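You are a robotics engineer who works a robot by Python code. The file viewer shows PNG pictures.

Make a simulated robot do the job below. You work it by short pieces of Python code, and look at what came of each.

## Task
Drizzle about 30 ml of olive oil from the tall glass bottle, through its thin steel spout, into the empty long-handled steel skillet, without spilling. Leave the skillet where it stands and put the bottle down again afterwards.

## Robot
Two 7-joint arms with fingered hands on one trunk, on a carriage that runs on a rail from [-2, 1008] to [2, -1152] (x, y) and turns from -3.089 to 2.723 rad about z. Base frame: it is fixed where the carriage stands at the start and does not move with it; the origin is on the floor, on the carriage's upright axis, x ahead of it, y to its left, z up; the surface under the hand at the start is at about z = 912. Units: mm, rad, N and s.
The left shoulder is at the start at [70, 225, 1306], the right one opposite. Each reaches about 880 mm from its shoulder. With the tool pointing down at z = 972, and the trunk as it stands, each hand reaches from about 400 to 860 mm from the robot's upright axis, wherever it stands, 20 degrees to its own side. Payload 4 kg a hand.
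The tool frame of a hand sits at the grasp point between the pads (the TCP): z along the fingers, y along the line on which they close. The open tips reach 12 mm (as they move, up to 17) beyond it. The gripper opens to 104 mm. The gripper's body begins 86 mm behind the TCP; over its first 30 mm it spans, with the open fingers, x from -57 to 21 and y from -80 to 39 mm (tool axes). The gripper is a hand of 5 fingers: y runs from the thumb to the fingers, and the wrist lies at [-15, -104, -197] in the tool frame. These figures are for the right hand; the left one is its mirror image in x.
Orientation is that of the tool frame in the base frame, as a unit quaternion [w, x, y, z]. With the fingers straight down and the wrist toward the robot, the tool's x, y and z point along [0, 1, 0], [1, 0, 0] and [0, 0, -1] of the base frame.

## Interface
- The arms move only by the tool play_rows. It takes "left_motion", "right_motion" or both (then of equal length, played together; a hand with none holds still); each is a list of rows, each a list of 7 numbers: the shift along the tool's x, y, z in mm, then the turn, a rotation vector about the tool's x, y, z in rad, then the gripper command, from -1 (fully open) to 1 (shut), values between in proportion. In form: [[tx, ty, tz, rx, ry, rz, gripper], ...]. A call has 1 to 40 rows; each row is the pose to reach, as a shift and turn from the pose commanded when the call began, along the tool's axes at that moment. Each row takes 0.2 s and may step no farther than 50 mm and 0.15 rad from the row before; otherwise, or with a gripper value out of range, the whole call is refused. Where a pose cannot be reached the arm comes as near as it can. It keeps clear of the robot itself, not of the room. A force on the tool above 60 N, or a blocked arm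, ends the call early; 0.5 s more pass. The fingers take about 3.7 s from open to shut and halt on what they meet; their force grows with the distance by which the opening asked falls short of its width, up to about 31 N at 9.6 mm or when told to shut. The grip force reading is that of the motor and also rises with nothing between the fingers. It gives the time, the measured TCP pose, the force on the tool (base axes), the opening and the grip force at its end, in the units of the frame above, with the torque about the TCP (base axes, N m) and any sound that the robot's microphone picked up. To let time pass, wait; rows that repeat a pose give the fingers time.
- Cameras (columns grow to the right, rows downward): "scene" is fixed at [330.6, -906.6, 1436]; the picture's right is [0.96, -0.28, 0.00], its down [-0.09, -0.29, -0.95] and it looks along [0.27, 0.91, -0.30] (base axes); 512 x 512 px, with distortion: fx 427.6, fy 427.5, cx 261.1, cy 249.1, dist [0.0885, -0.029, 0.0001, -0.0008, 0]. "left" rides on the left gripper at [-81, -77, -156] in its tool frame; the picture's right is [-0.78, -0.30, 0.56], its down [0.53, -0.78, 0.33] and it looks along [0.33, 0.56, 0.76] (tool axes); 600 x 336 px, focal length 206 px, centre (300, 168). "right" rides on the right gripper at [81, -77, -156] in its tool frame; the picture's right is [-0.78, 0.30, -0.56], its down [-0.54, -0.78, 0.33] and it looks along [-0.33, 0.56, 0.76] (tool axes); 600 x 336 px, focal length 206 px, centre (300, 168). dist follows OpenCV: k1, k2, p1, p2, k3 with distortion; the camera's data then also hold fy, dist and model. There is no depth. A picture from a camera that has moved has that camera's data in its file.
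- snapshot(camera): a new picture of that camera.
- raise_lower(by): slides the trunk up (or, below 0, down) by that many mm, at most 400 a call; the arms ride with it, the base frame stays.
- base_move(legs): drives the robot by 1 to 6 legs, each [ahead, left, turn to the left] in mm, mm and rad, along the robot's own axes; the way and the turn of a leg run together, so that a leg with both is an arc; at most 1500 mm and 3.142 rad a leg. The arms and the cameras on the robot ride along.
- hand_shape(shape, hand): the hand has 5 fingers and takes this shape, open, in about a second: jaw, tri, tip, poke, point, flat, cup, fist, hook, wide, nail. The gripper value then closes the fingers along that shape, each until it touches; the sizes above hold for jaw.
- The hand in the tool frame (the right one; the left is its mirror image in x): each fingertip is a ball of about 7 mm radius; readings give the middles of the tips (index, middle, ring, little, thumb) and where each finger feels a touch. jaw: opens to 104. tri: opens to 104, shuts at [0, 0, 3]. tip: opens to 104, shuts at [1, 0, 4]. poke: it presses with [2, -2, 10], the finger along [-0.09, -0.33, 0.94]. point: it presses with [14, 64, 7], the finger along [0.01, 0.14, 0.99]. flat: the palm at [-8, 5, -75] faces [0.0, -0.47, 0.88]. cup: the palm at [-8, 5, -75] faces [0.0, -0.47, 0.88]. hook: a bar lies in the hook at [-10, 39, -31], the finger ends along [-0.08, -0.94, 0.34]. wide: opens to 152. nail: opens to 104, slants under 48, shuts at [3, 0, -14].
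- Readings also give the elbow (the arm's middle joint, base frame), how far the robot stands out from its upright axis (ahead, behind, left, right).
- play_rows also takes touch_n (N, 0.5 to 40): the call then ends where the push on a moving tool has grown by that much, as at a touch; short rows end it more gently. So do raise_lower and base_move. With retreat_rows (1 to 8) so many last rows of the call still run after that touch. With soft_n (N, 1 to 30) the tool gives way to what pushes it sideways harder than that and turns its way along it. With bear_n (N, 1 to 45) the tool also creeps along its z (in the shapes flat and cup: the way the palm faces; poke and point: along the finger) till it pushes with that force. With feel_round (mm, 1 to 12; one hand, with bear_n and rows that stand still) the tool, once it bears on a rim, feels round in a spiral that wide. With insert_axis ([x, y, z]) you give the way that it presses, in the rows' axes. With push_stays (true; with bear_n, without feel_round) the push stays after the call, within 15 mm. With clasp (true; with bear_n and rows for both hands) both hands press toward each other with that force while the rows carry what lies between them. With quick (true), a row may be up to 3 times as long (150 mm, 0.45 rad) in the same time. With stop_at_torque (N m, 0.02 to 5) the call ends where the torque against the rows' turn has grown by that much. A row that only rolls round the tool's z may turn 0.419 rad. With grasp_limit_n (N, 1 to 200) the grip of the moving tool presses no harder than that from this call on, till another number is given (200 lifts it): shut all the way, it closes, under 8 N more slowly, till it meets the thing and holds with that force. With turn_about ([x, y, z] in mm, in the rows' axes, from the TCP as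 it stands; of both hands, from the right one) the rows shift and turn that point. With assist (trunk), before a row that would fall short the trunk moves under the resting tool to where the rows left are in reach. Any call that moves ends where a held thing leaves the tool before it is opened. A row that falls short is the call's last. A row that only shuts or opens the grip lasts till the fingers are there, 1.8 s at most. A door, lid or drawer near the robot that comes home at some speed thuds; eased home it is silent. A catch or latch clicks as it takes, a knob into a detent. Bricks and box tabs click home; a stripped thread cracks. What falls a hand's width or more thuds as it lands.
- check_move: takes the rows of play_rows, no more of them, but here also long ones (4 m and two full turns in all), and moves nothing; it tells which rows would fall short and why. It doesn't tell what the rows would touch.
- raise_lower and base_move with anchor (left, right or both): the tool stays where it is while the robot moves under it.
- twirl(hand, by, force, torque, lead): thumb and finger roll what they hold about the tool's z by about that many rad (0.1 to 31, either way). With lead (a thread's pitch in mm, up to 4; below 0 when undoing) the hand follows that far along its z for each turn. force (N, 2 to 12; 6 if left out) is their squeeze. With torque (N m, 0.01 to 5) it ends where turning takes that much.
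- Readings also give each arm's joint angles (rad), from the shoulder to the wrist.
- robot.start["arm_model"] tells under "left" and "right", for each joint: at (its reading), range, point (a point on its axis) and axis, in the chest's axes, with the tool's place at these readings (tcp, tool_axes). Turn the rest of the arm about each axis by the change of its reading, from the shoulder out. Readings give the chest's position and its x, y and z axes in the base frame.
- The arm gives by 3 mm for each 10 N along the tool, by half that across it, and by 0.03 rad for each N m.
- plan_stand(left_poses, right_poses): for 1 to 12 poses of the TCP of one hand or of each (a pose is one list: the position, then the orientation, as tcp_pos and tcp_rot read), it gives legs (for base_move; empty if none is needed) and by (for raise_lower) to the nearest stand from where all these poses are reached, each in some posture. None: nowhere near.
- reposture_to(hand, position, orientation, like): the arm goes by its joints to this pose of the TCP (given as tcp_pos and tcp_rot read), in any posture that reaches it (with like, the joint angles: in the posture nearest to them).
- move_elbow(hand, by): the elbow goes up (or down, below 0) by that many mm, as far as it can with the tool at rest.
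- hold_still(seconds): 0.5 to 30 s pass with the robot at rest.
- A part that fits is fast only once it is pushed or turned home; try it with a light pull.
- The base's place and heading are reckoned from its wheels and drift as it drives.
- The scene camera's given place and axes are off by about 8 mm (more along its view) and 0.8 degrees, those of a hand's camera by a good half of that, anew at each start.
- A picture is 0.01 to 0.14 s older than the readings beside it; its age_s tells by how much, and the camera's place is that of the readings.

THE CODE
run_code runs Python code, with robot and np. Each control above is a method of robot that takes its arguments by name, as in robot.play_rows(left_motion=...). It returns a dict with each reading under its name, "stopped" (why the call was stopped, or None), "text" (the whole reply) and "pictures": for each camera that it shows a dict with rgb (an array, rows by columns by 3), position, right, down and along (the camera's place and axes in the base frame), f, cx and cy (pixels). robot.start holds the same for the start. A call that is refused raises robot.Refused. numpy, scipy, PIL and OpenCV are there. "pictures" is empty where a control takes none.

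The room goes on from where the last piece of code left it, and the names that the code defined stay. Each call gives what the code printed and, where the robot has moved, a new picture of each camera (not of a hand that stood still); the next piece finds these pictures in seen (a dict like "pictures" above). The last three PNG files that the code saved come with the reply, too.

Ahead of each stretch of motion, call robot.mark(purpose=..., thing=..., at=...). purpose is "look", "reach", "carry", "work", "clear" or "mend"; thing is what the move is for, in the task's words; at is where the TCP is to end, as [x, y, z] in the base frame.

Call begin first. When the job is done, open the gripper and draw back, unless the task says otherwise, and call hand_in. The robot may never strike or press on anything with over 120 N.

Request:
begin()

```text
The code runs in /workdir/runs/start0.
time_s: 0.0
left_tcp_pos: [508.8, 94.3, 1239.0]
left_tcp_rot: [0.0, 0.707, 0.707, 0.0]
left_wrist_force: [0.5, 0.0, -0.1]
left_wrist_torque: [0.01, -0.01, -0.05]
left_gripper_width: 103.5
left_finger_force: 0.0
left_shape: jaw
left_fingertips: [[-6.6, 58.7, 3.2], [11.3, 59.3, 4.1], [28.3, 60.7, -0.1], [43.4, 57.6, -19.2], [0.0, -59.3, 1.3]]
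left_joint angles: [1.527, 0.588, -1.093, 2.053, 1.084, -1.857, 1.255]
left_elbow: [364.3, 397.5, 1304.0]
right_tcp_pos: [399.1, -304.8, 1284.8]
right_tcp_rot: [0.0, 0.707, 0.707, 0.0]
right_wrist_force: [0.3, 0.3, 0.2]
right_wrist_torque: [0.01, 0.01, 0.01]
right_gripper_width: 103.6
right_finger_force: 0.1
right_shape: jaw
right_fingertips: [[6.2, 57.7, 2.3], [-10.5, 58.2, 4.0], [-27.8, 59.0, 0.7], [-43.2, 57.1, -18.6], [0.3, -59.1, 1.9]]
right_joint angles: [0.302, 2.204, 0.096, 2.32, -1.286, 0.962, -2.339]
right_elbow: [28.7, -497.7, 1503.5]
trunk travel left (down, up): [-801.0, 139.0]
robot x, y, heading: [-0.5, 0.5, 0.002]
stands out: [585.0, 228.0, 1228.0, 1373.0]
chest position: [-0.4, -1.0, 1306.3]
chest axes: [[1.0, 0.0, 0.0], [0.0, 1.0, 0.0], [0.0, 0.0, 1.0]]
at 0 s; pictures: scene, right, left
```

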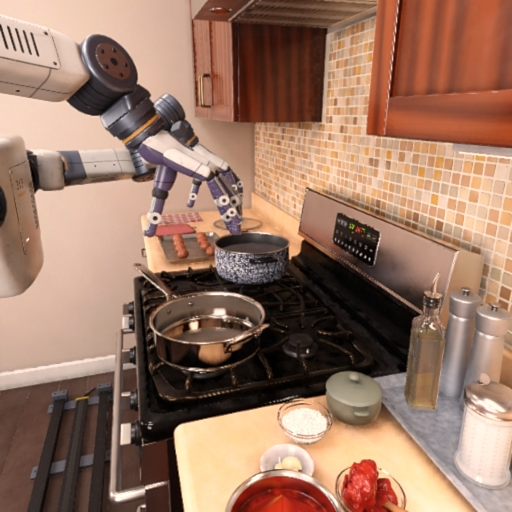

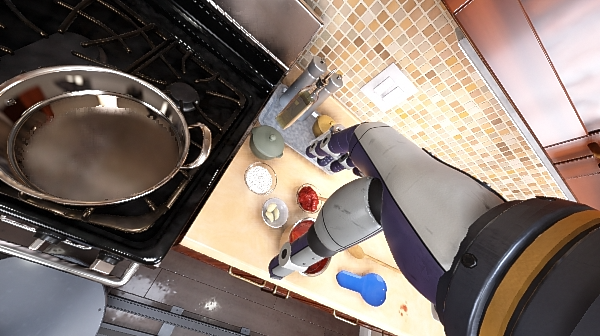

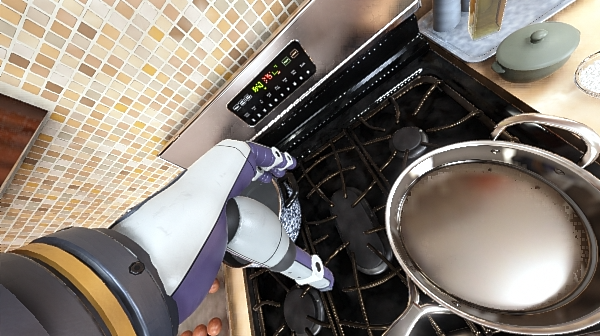

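```python
from PIL import Image
import cv2, json
S=robot.start
print(S.keys())
for k,p in S['pictures'].items():
    print(k,{a:(b if a!='rgb' else b.shape) for a,b in p.items()})
print(S['arm_model'])
def crop(p,box,s,name):
    im=Image.fromarray(p['rgb']).crop(box)
    im=im.resize((int(im.width*s),int(im.height*s)),Image.BICUBIC); im.save(name)
P0=S['pictures']
crop(P0['scene'],(0,0,512,512),2.5,'a.png')
crop(P0['scene'],(312,250,512,500),5,'b.png')
crop(P0['right'],(220,30,400,210),6,'c.png')
```

```text
dict_keys(['stopped', 'text', 'time_s', 'left_tcp_pos', 'left_tcp_rot', 'left_wrist_force', 'left_wrist_torque', 'left_gripper_width', 'left_finger_force', 'left_shape', 'left_fingertips', 'left_joint angles', 'left_elbow', 'right_tcp_pos', 'right_tcp_rot', 'right_wrist_force', 'right_wrist_torque', 'right_gripper_width', 'right_finger_force', 'right_shape', 'right_fingertips', 'right_joint angles', 'right_elbow', 'trunk travel left (down, up)', 'robot x, y, heading', 'stands out', 'chest position', 'chest axes', 'pictures', 'arm_model'])
scene {'position': array([ 330.6, -906.6, 1436. ]), 'right': array([ 0.959 , -0.2833,  0.    ]), 'down': array([-0.0859, -0.291 , -0.9529]), 'along': array([ 0.2699,  0.9138, -0.3034]), 'f': 427.6, 'cx': 261.1, 'cy': 249.1, 'fy': 427.5, 'dist': array([ 0.0885, -0.029 ,  0.0001, -0.0008,  0.    ]), 'model': 'radial', 'age_s': 0.075, 'rgb': (512, 512, 3)}
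right {'position': array([ 321.2, -223.7, 1440.7]), 'right': array([ 0.2958, -0.7764,  0.5564]), 'down': array([-0.7772, -0.5343, -0.3324]), 'along': array([ 0.5553, -0.3342, -0.7615]), 'f': 205.9, 'cx': 300.0, 'cy': 168.0, 'age_s': 0.015, 'rgb': (336, 600, 3)}
left {'position': array([ 432.2,   15. , 1394.7]), 'right': array([-0.2969, -0.7765, -0.5558]), 'down': array([-0.777 ,  0.5347, -0.332 ]), 'along': array([ 0.5551,  0.3333, -0.7621]), 'f': 205.9, 'cx': 300.0, 'cy': 168.0, 'age_s': 0.02, 'rgb': (336, 600, 3)}
{'left': {'at': [1.52769, 0.58835, -1.09327, 2.05268, 1.0835, -1.85651, 1.25437], 'range': [[-1.15192, 2.96706], [-0.40143, 2.56563], [-2.56563, 2.56563], [0.03491, 2.51327], [-2.86234, 2.86234], [-2.00713, 2.00713], [-3.00197, 3.00197]], 'point': [[70.0, 155.0, 0.0], [70.0, 225.0, 0.0], [154.7, 281.6, -3.7], [362.8, 398.9, -3.4], [389.3, 308.5, 41.4], [404.2, 110.1, 129.5], [437.3, 110.1, 85.6]], 'axis': [[0.0, -1.0, 0.0], [0.0431, 0.0, 0.9991], [-0.8311, -0.5549, 0.0358], [0.2165, -0.3823, -0.8983], [-0.0687, 0.9119, -0.4047], [-0.7591, -0.311, -0.5719], [-0.6017, 0.0001, 0.7987]], 'slides': [False, False, False, False, False, False, False], 'tcp': [508.7, 95.1, -67.8], 'tool_axes': [[0.0002, 1.0, 0.0], [1.0, -0.0002, -0.0001], [-0.0001, 0.0, -1.0]]}, 'right': {'at': [0.30142, 2.2047, 0.09617, 2.31902, -1.28613, 0.96133, -2.33944], 'range': [[-1.15192, 2.96706], [-0.40143, 2.56563], [-2.56563, 2.56563], [0.03491, 2.51327], [-2.86234, 2.86234], [-2.00713, 2.00713], [-3.00197, 3.00197]], 'point': [[70.0, -155.0, 0.0], [70.0, -225.0, 0.0], [52.0, -307.2, 57.7], [28.7, -497.8, 199.7], [120.6, -448.4, 201.3], [294.6, -320.1, 176.5], [327.6, -320.0, 132.6]], 'axis': [[0.0, -1.0, 0.0], [-0.9549, 0.0, -0.297], [-0.1759, -0.8057, 0.5656], [-0.3298, 0.5896, 0.7373],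 [0.7994, 0.5899, -0.114], [-0.5746, 0.6952, -0.432], [0.6015, 0.0008, -0.7988]], 'slides': [False, False, False, False, False, False, False], 'tcp': [398.9, -304.9, -20.8], 'tool_axes': [[-0.0005, 1.0, 0.0007], [1.0, 0.0005, -0.0003], [-0.0003, 0.0007, -1.0]]}}
at 0 s; pictures: a.png, b.png, c.png
```

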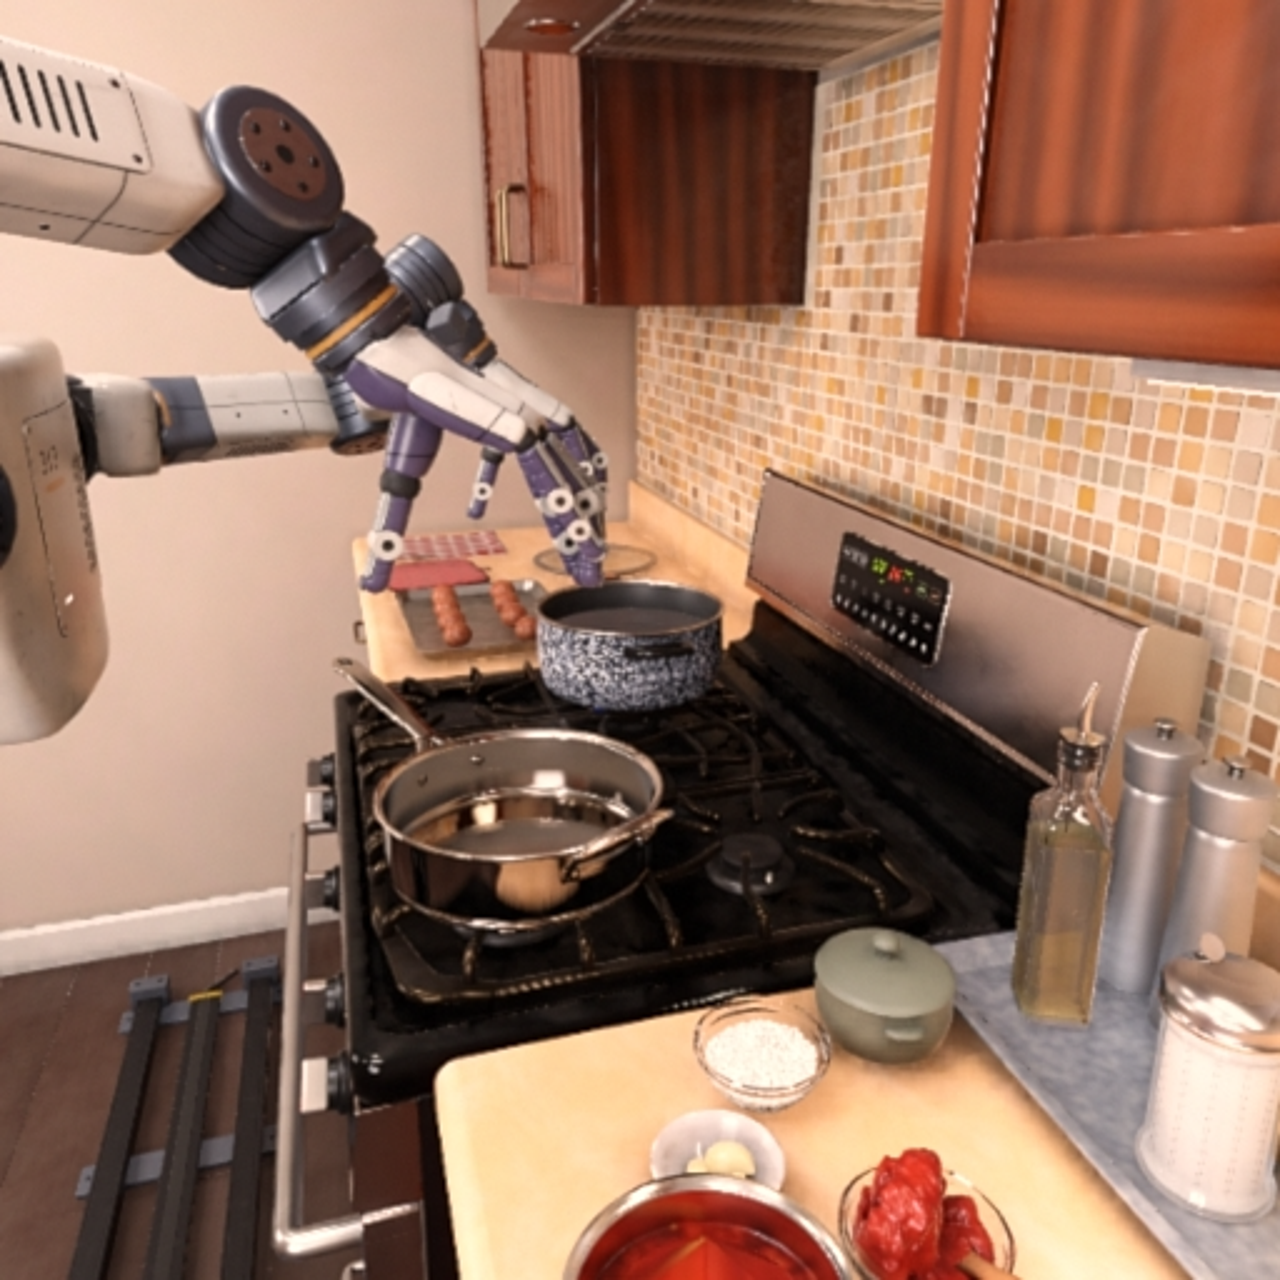

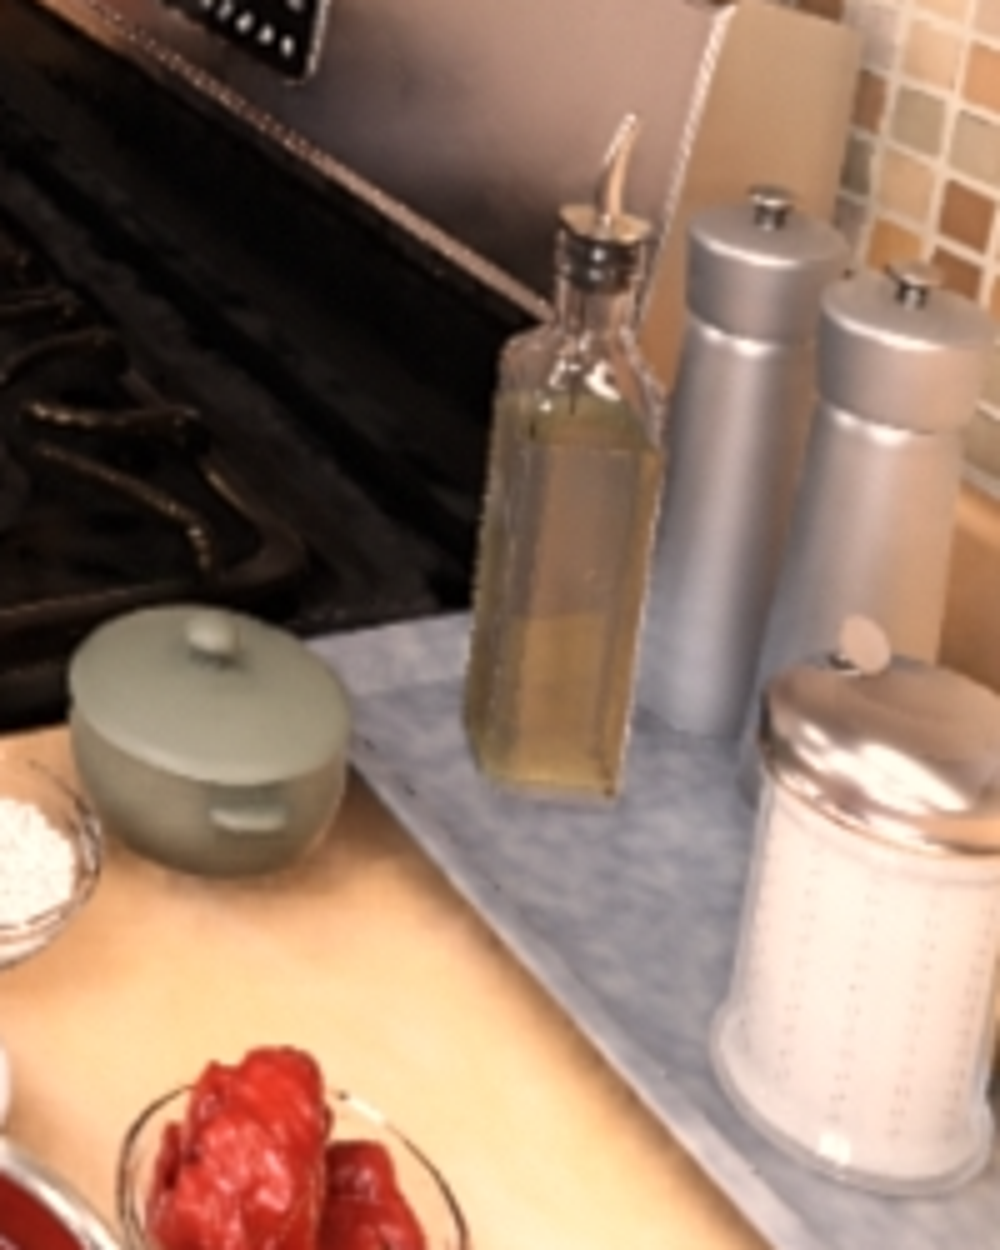

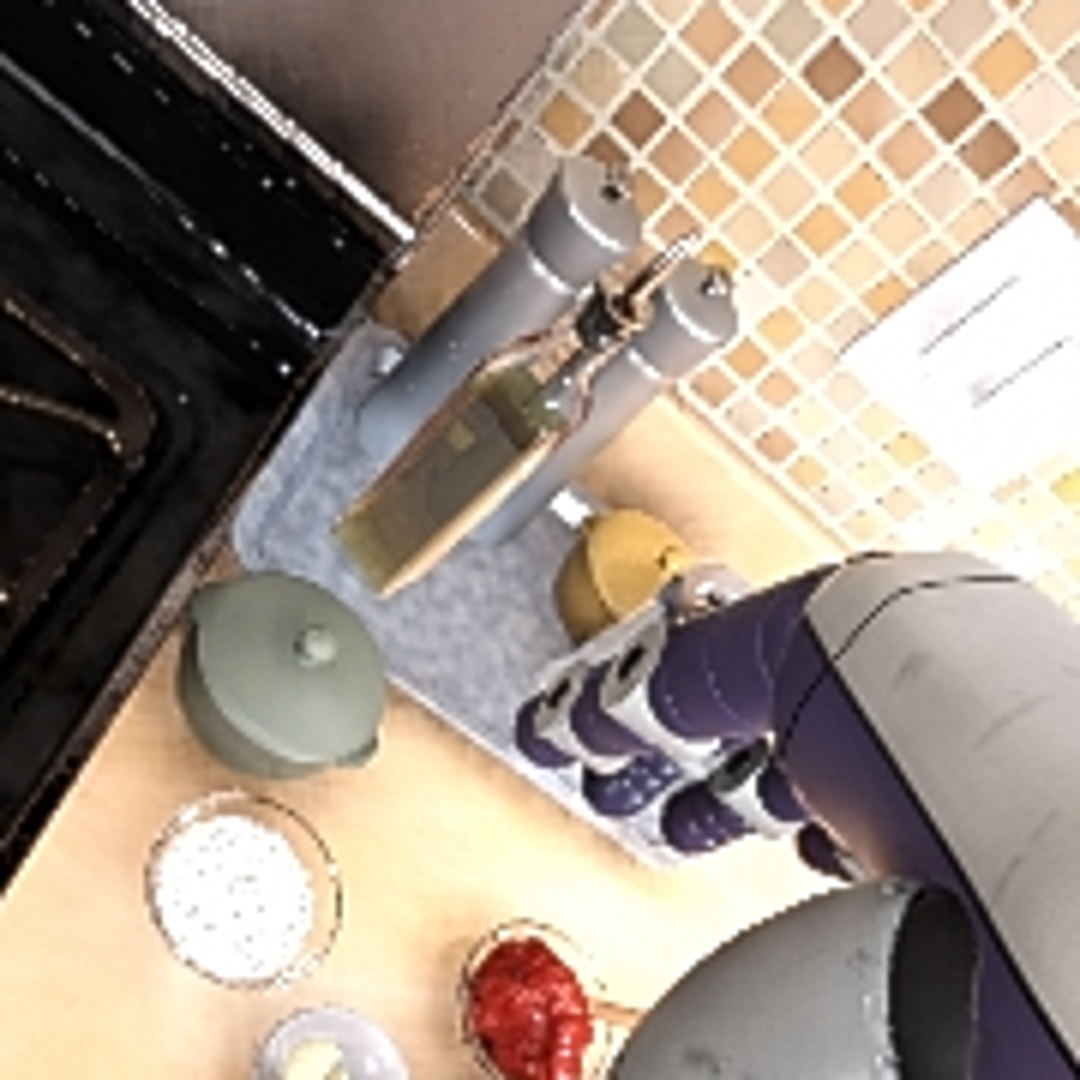

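```python
from scipy.spatial.transform import Rotation as Rot
def ray(p,u,v):
    if 'dist' in p:
        K=np.array([[p['f'],0,p['cx']],[0,p['fy'],p['cy']],[0,0,1]])
        x,y=cv2.undistortPoints(np.array([[[u,v]]],float),K,np.array(p['dist']))[0,0]
    else:
        x,y=(u-p['cx'])/p['f'],(v-p['cy'])/p['f']
    d=x*np.array(p['right'])+y*np.array(p['down'])+np.array(p['along'])
    return np.array(p['position'],float),d/np.linalg.norm(d)
def proj(p,X):
    X=np.atleast_2d(X)-np.array(p['position'])
    z=X@p['along'];x=X@p['right']/z;y=X@p['down']/z
    if 'dist' in p:
        k1,k2,p1,p2,k3=p['dist'];r2=x*x+y*y;s=1+k1*r2+k2*r2*r2
        x,y=x*s+2*p1*x*y+p2*(r2+2*x*x),y*s+p1*(r2+2*y*y)+2*p2*x*y
    return np.c_[p['cx']+p['f']*x,p['cy']+p.get('fy',p['f'])*y]
def tri(*obs):
    A=np.zeros((3,3));b=np.zeros(3);R=[]
    for p,u,v in obs:
        o,d=ray(p,u,v);M=np.eye(3)-np.outer(d,d);A+=M;b+=M@o;R.append((o,M))
    X=np.linalg.solve(A,b)
    return X.round(1),[round(float(np.linalg.norm(M@(X-o))),1) for o,M in R]
def onz(p,u,v,z):
    o,d=ray(p,u,v);return (o+d*(z-o[2])/d[2]).round(1)
sc,rc,lc=P0['scene'],P0['right'],P0['left']
b=lambda x,y:(sc,312+x/5-.5,250+y/5-.5)
c=lambda x,y:(rc,220+x/6-.5,30+y/6-.5)
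print('tip',tri(b(632,117),c(693,238)))
print('cap',tri(b(604,220),c(620,305)))
print('mill1',tri(b(770,197),c(620,185)))
print('mill2',tri(b(915,275),c(717,283)))
print('green knob',tri(b(212,630),c(316,642)))
print('bottle corner',tri(b(487,790),c(383,598)))
print('sugar',tri(b(850,665),c(705,597)))
crop(P0['left'],(360,0,600,336),4,'a.png')
crop(P0['right'],(0,40,240,260),5,'b.png')
crop(P0['scene'],(120,250,290,390),7,'c.png')
```

```text
tip (array([ 816.5, -330.4, 1178.4]), [4.9, 4.9])
cap (array([ 812.8, -327.2, 1138. ]), [3.5, 3.5])
mill1 (array([ 900.1, -306.1, 1129.2]), [4.7, 4.7])
mill2 (array([ 900.2, -372.2, 1127.7]), [4.4, 4.4])
green knob (array([ 684.3, -308.9,  985.1]), [3.6, 3.6])
bottle corner (array([ 783. , -341.2,  924.5]), [6.4, 6.4])
sugar (array([ 804.2, -462.9, 1053.6]), [3.6, 3.6])
at 0 s; pictures: a.png, b.png, c.png
```

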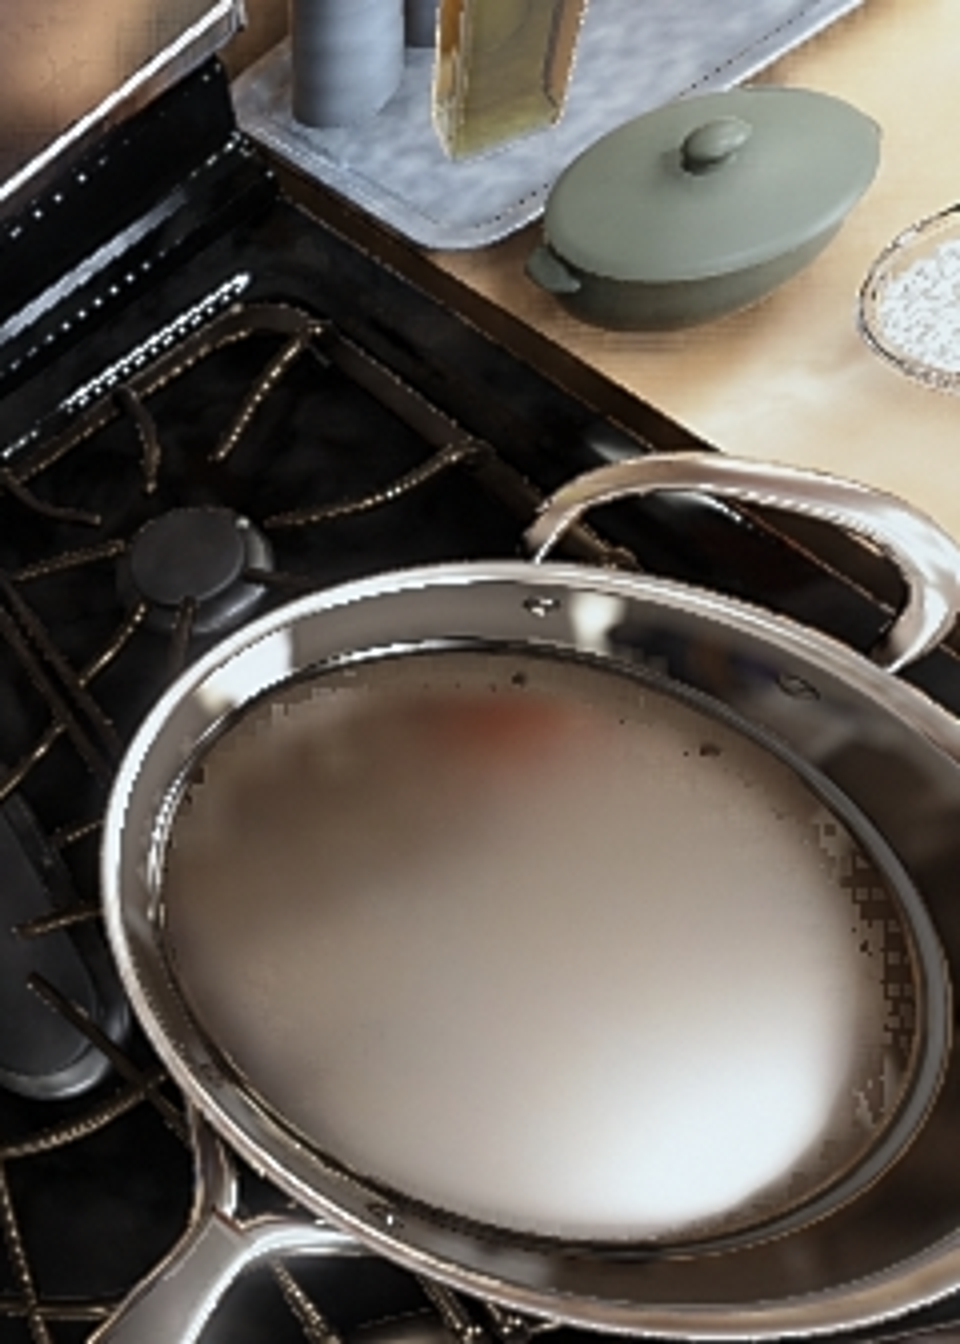

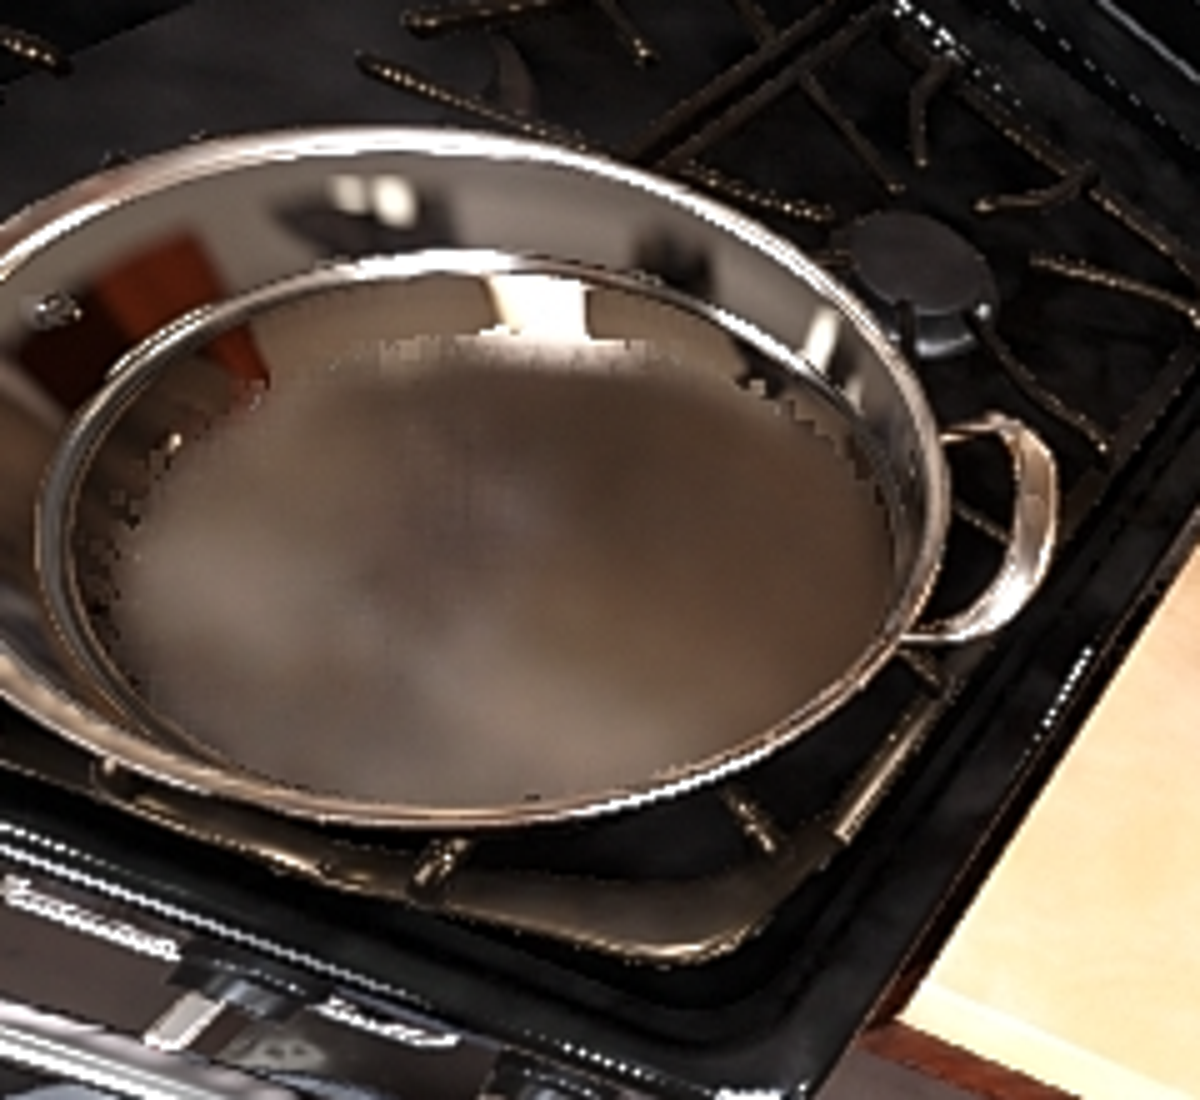

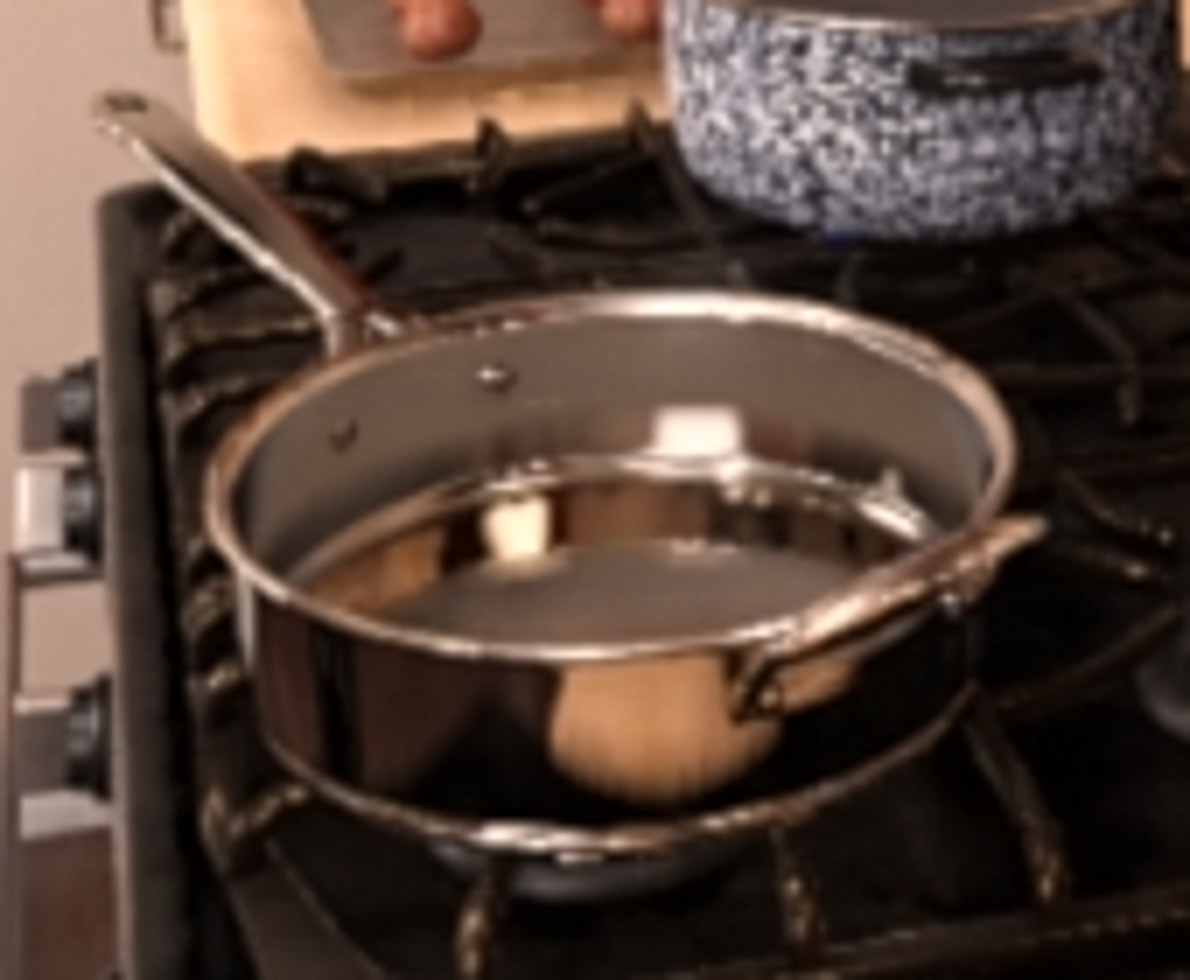

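```python
from scipy.optimize import least_squares
la=lambda x,y:(lc,360+x/4-.5,y/4-.5)
rb=lambda x,y:(rc,x/5-.5,40+y/5-.5)
s2=lambda x,y:(sc,120+x/7-.5,250+y/7-.5)
rim=[la(103,860),la(180,670),la(530,561),la(800,628),la(190,1100),la(400,1272),la(700,1340)]+[rb(400,126),rb(700,190),rb(948,500),rb(800,735),rb(450,829),rb(100,758),rb(100,180)]+[s2(203,505),s2(650,289),s2(1018,450),s2(550,662),s2(350,628),s2(850,310)]
def res(q):
    return [np.linalg.norm(onz(*o,q[2])[:2]*1.0-q[:2])-q[3] for o in rim]
def onzf(p,u,v,z):
    o,d=ray(p,u,v);return (o+d*(z-o[2])/d[2])
def res(q):
    return [np.linalg.norm(onzf(*o,q[2])[:2]-q[:2])-q[3] for o in rim]
r=least_squares(res,[470,-100,1030,130]);print(r.x,r.fun.round(1))
print('green knob',tri(b(212,630),c(316,642),la(718,138)), tri(c(316,642),la(718,138)))
print('corner FL',tri(c(333,530),la(452,162)), tri(c(333,530),la(452,162),b(466,735)))
print('corner FR',tri(c(383,598),la(558,124)),tri(b(487,790),c(383,598),la(558,124)))
for z in (915,920,925):
    print(z,'left',onz(*la(452,162),z),onz(*la(558,124),z),onz(*la(432,118),z))
    print(z,'right',onz(*c(333,530),z),onz(*c(383,598),z))
    print(z,'scene',onz(*b(466,735),z),onz(*b(487,790),z),onz(*b(616,800),z))
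a=lambda x,y:(sc,x/2.5-.5,y/2.5-.5)
print('cab corner',tri(a(918,335),(rc,455,17)))
for x in (640,660,680):
    o,d=ray(*a(918,335));print(o+d*(x-o[0])/d[0]); o,d=ray(*a(1279,365));print(o+d*(x-o[0])/d[0])
crop(P0['right'],(300,0,600,336),4,'a.png')
crop(P0['left'],(0,0,600,336),2,'b.png')
```

```text
[ 462.94851962  -44.49201706 1010.12153984  127.82394933] [-4.1 -2.7 -4.6 -4.1  0.4  4.1  2.   1.9  6.9  5.4  2.6 -1.6 -4.  -3.2
 -0.2  0.7 -2.   2.2 -0.6  0.8]
green knob (array([ 684.6, -306.8,  981.7]), [1.9, 5.9, 4.3]) (array([ 687.7, -308.5,  978.8]), [5.0, 5.0])
corner FL (array([ 817.1, -299.5,  907.6]), [6.9, 6.9]) (array([ 808.5, -296.8,  911.3]), [10.9, 3.8, 8.2])
corner FR (array([ 800.1, -343.5,  903.9]), [7.9, 7.9]) (array([ 787. , -336.5,  916.6]), [4.4, 10.6, 6.9])
915 left [ 803.  -290.1  915. ] [ 782.6 -329.7  915. ] [ 838.3 -304.4  915. ]
915 right [ 819.3 -300.8  915. ] [ 800.3 -344.3  915. ]
915 scene [ 794.4 -306.1  915. ] [ 782.9 -335.6  915. ] [ 824.7 -352.4  915. ]
920 left [ 799.1 -286.9  920. ] [ 778.9 -326.1  920. ] [ 834.  -301.1  920. ]
920 right [ 814.5 -300.1  920. ] [ 795.8 -343.1  920. ]
920 scene [ 789.9 -311.9  920. ] [ 778.5 -341.1  920. ] [ 820.  -357.7  920. ]
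925 left [ 795.2 -283.8  925. ] [ 775.3 -322.5  925. ] [ 829.8 -297.8  925. ]
925 right [ 809.8 -299.4  925. ] [ 791.2 -342.   925. ]
925 scene [ 785.5 -317.6  925. ] [ 774.2 -346.6  925. ] [ 815.3 -363.   925. ]
cab corner (array([ 648.2, -351.7, 1411.8]), [4.9, 4.9])
[ 640.         -365.38145553 1407.57965157]
[ 640.         -602.52293369 1406.8149545 ]
[ 660.         -330.39641711 1405.74252497]
[ 660.         -582.86701473 1404.92839694]
[ 680.         -295.41137868 1403.90539838]
[ 680.         -563.21109577 1403.04183938]
at 0 s; pictures: a.png, b.png
```

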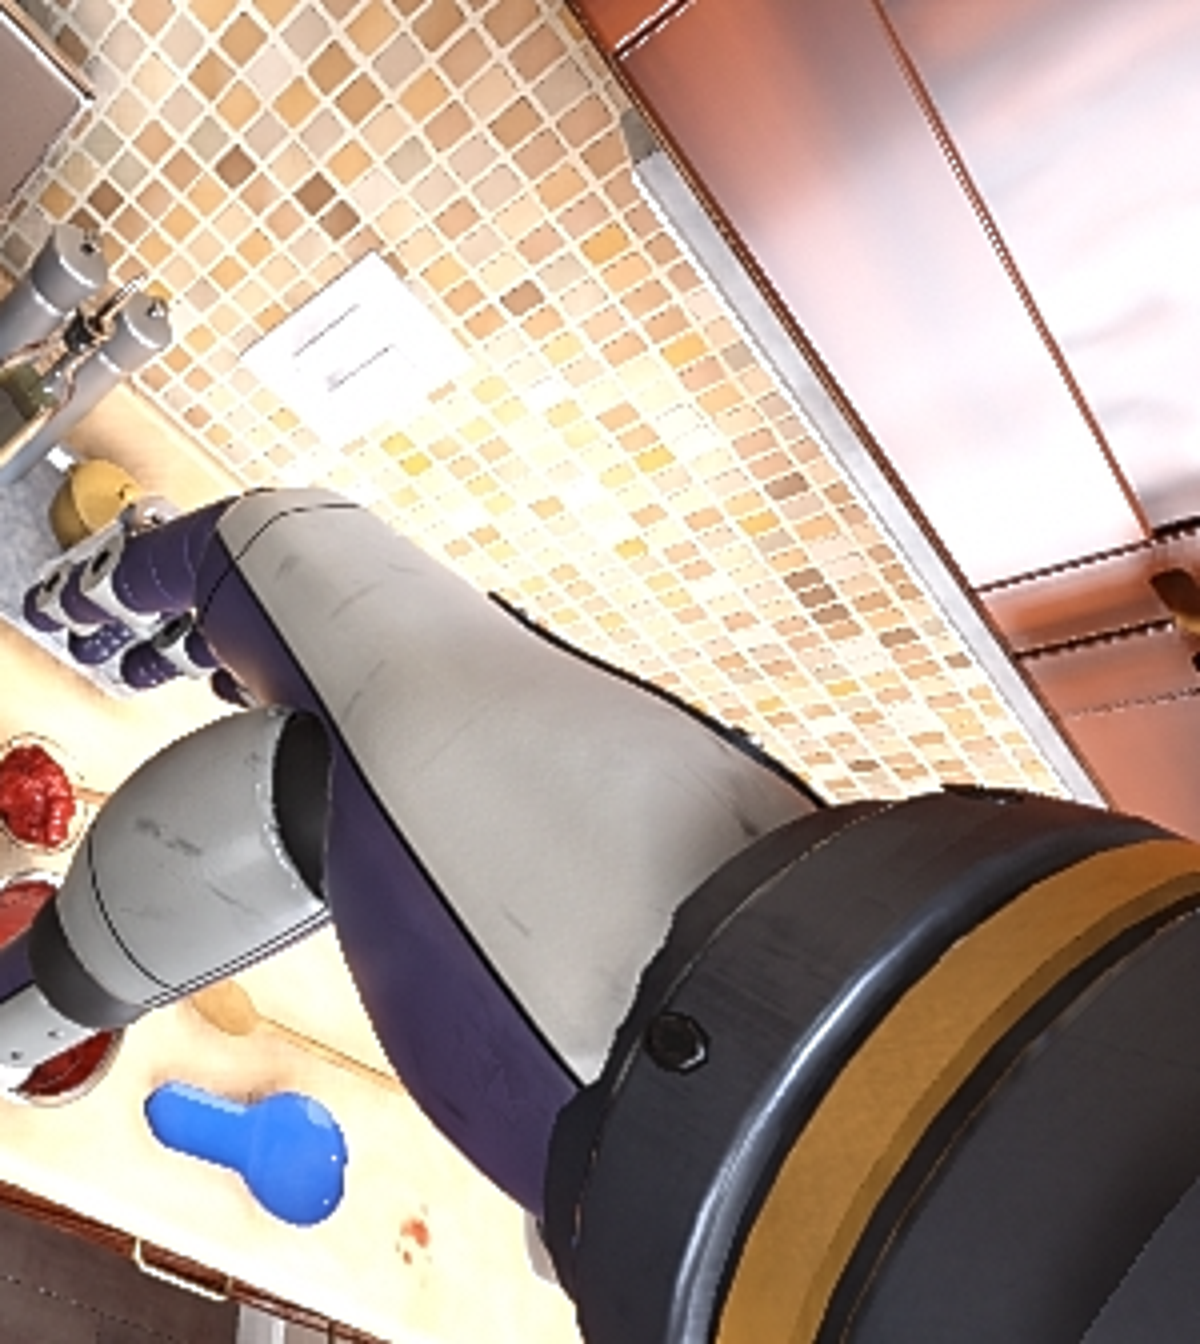

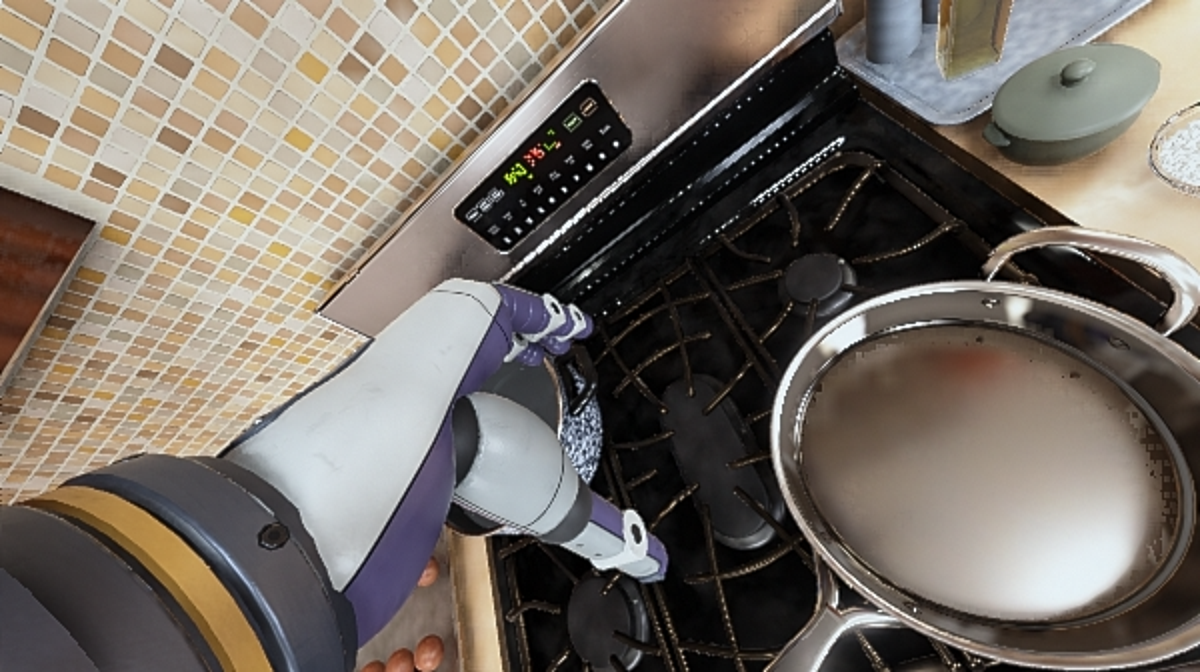

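```python
ims={'scene':[],'right':[],'left':[]};F=[]
for i in range(6):
    for k in ims:
        r=robot.snapshot(camera=k);ims[k].append(r['pictures'][k]['rgb'].astype(float))
        F.append((r.get('time_s'),r.get('right_wrist_force')))
print(r['text']);print(F)
avg={k:dict(P0[k],rgb=np.mean(v,0).astype(np.uint8)) for k,v in ims.items()}
crop(avg['scene'],(400,265,460,345),14,'a.png')
crop(avg['right'],(270,60,345,135),14,'b.png')
crop(avg['scene'],(390,300,460,420),10,'c.png')
```

```text
taken
[(None, None), (None, None), (None, None), (None, None), (None, None), (None, None), (None, None), (None, None), (None, None), (None, None), (None, None), (None, None), (None, None), (None, None), (None, None), (None, None), (None, None), (None, None)]
at 0 s; pictures: a.png, b.png, c.png
```

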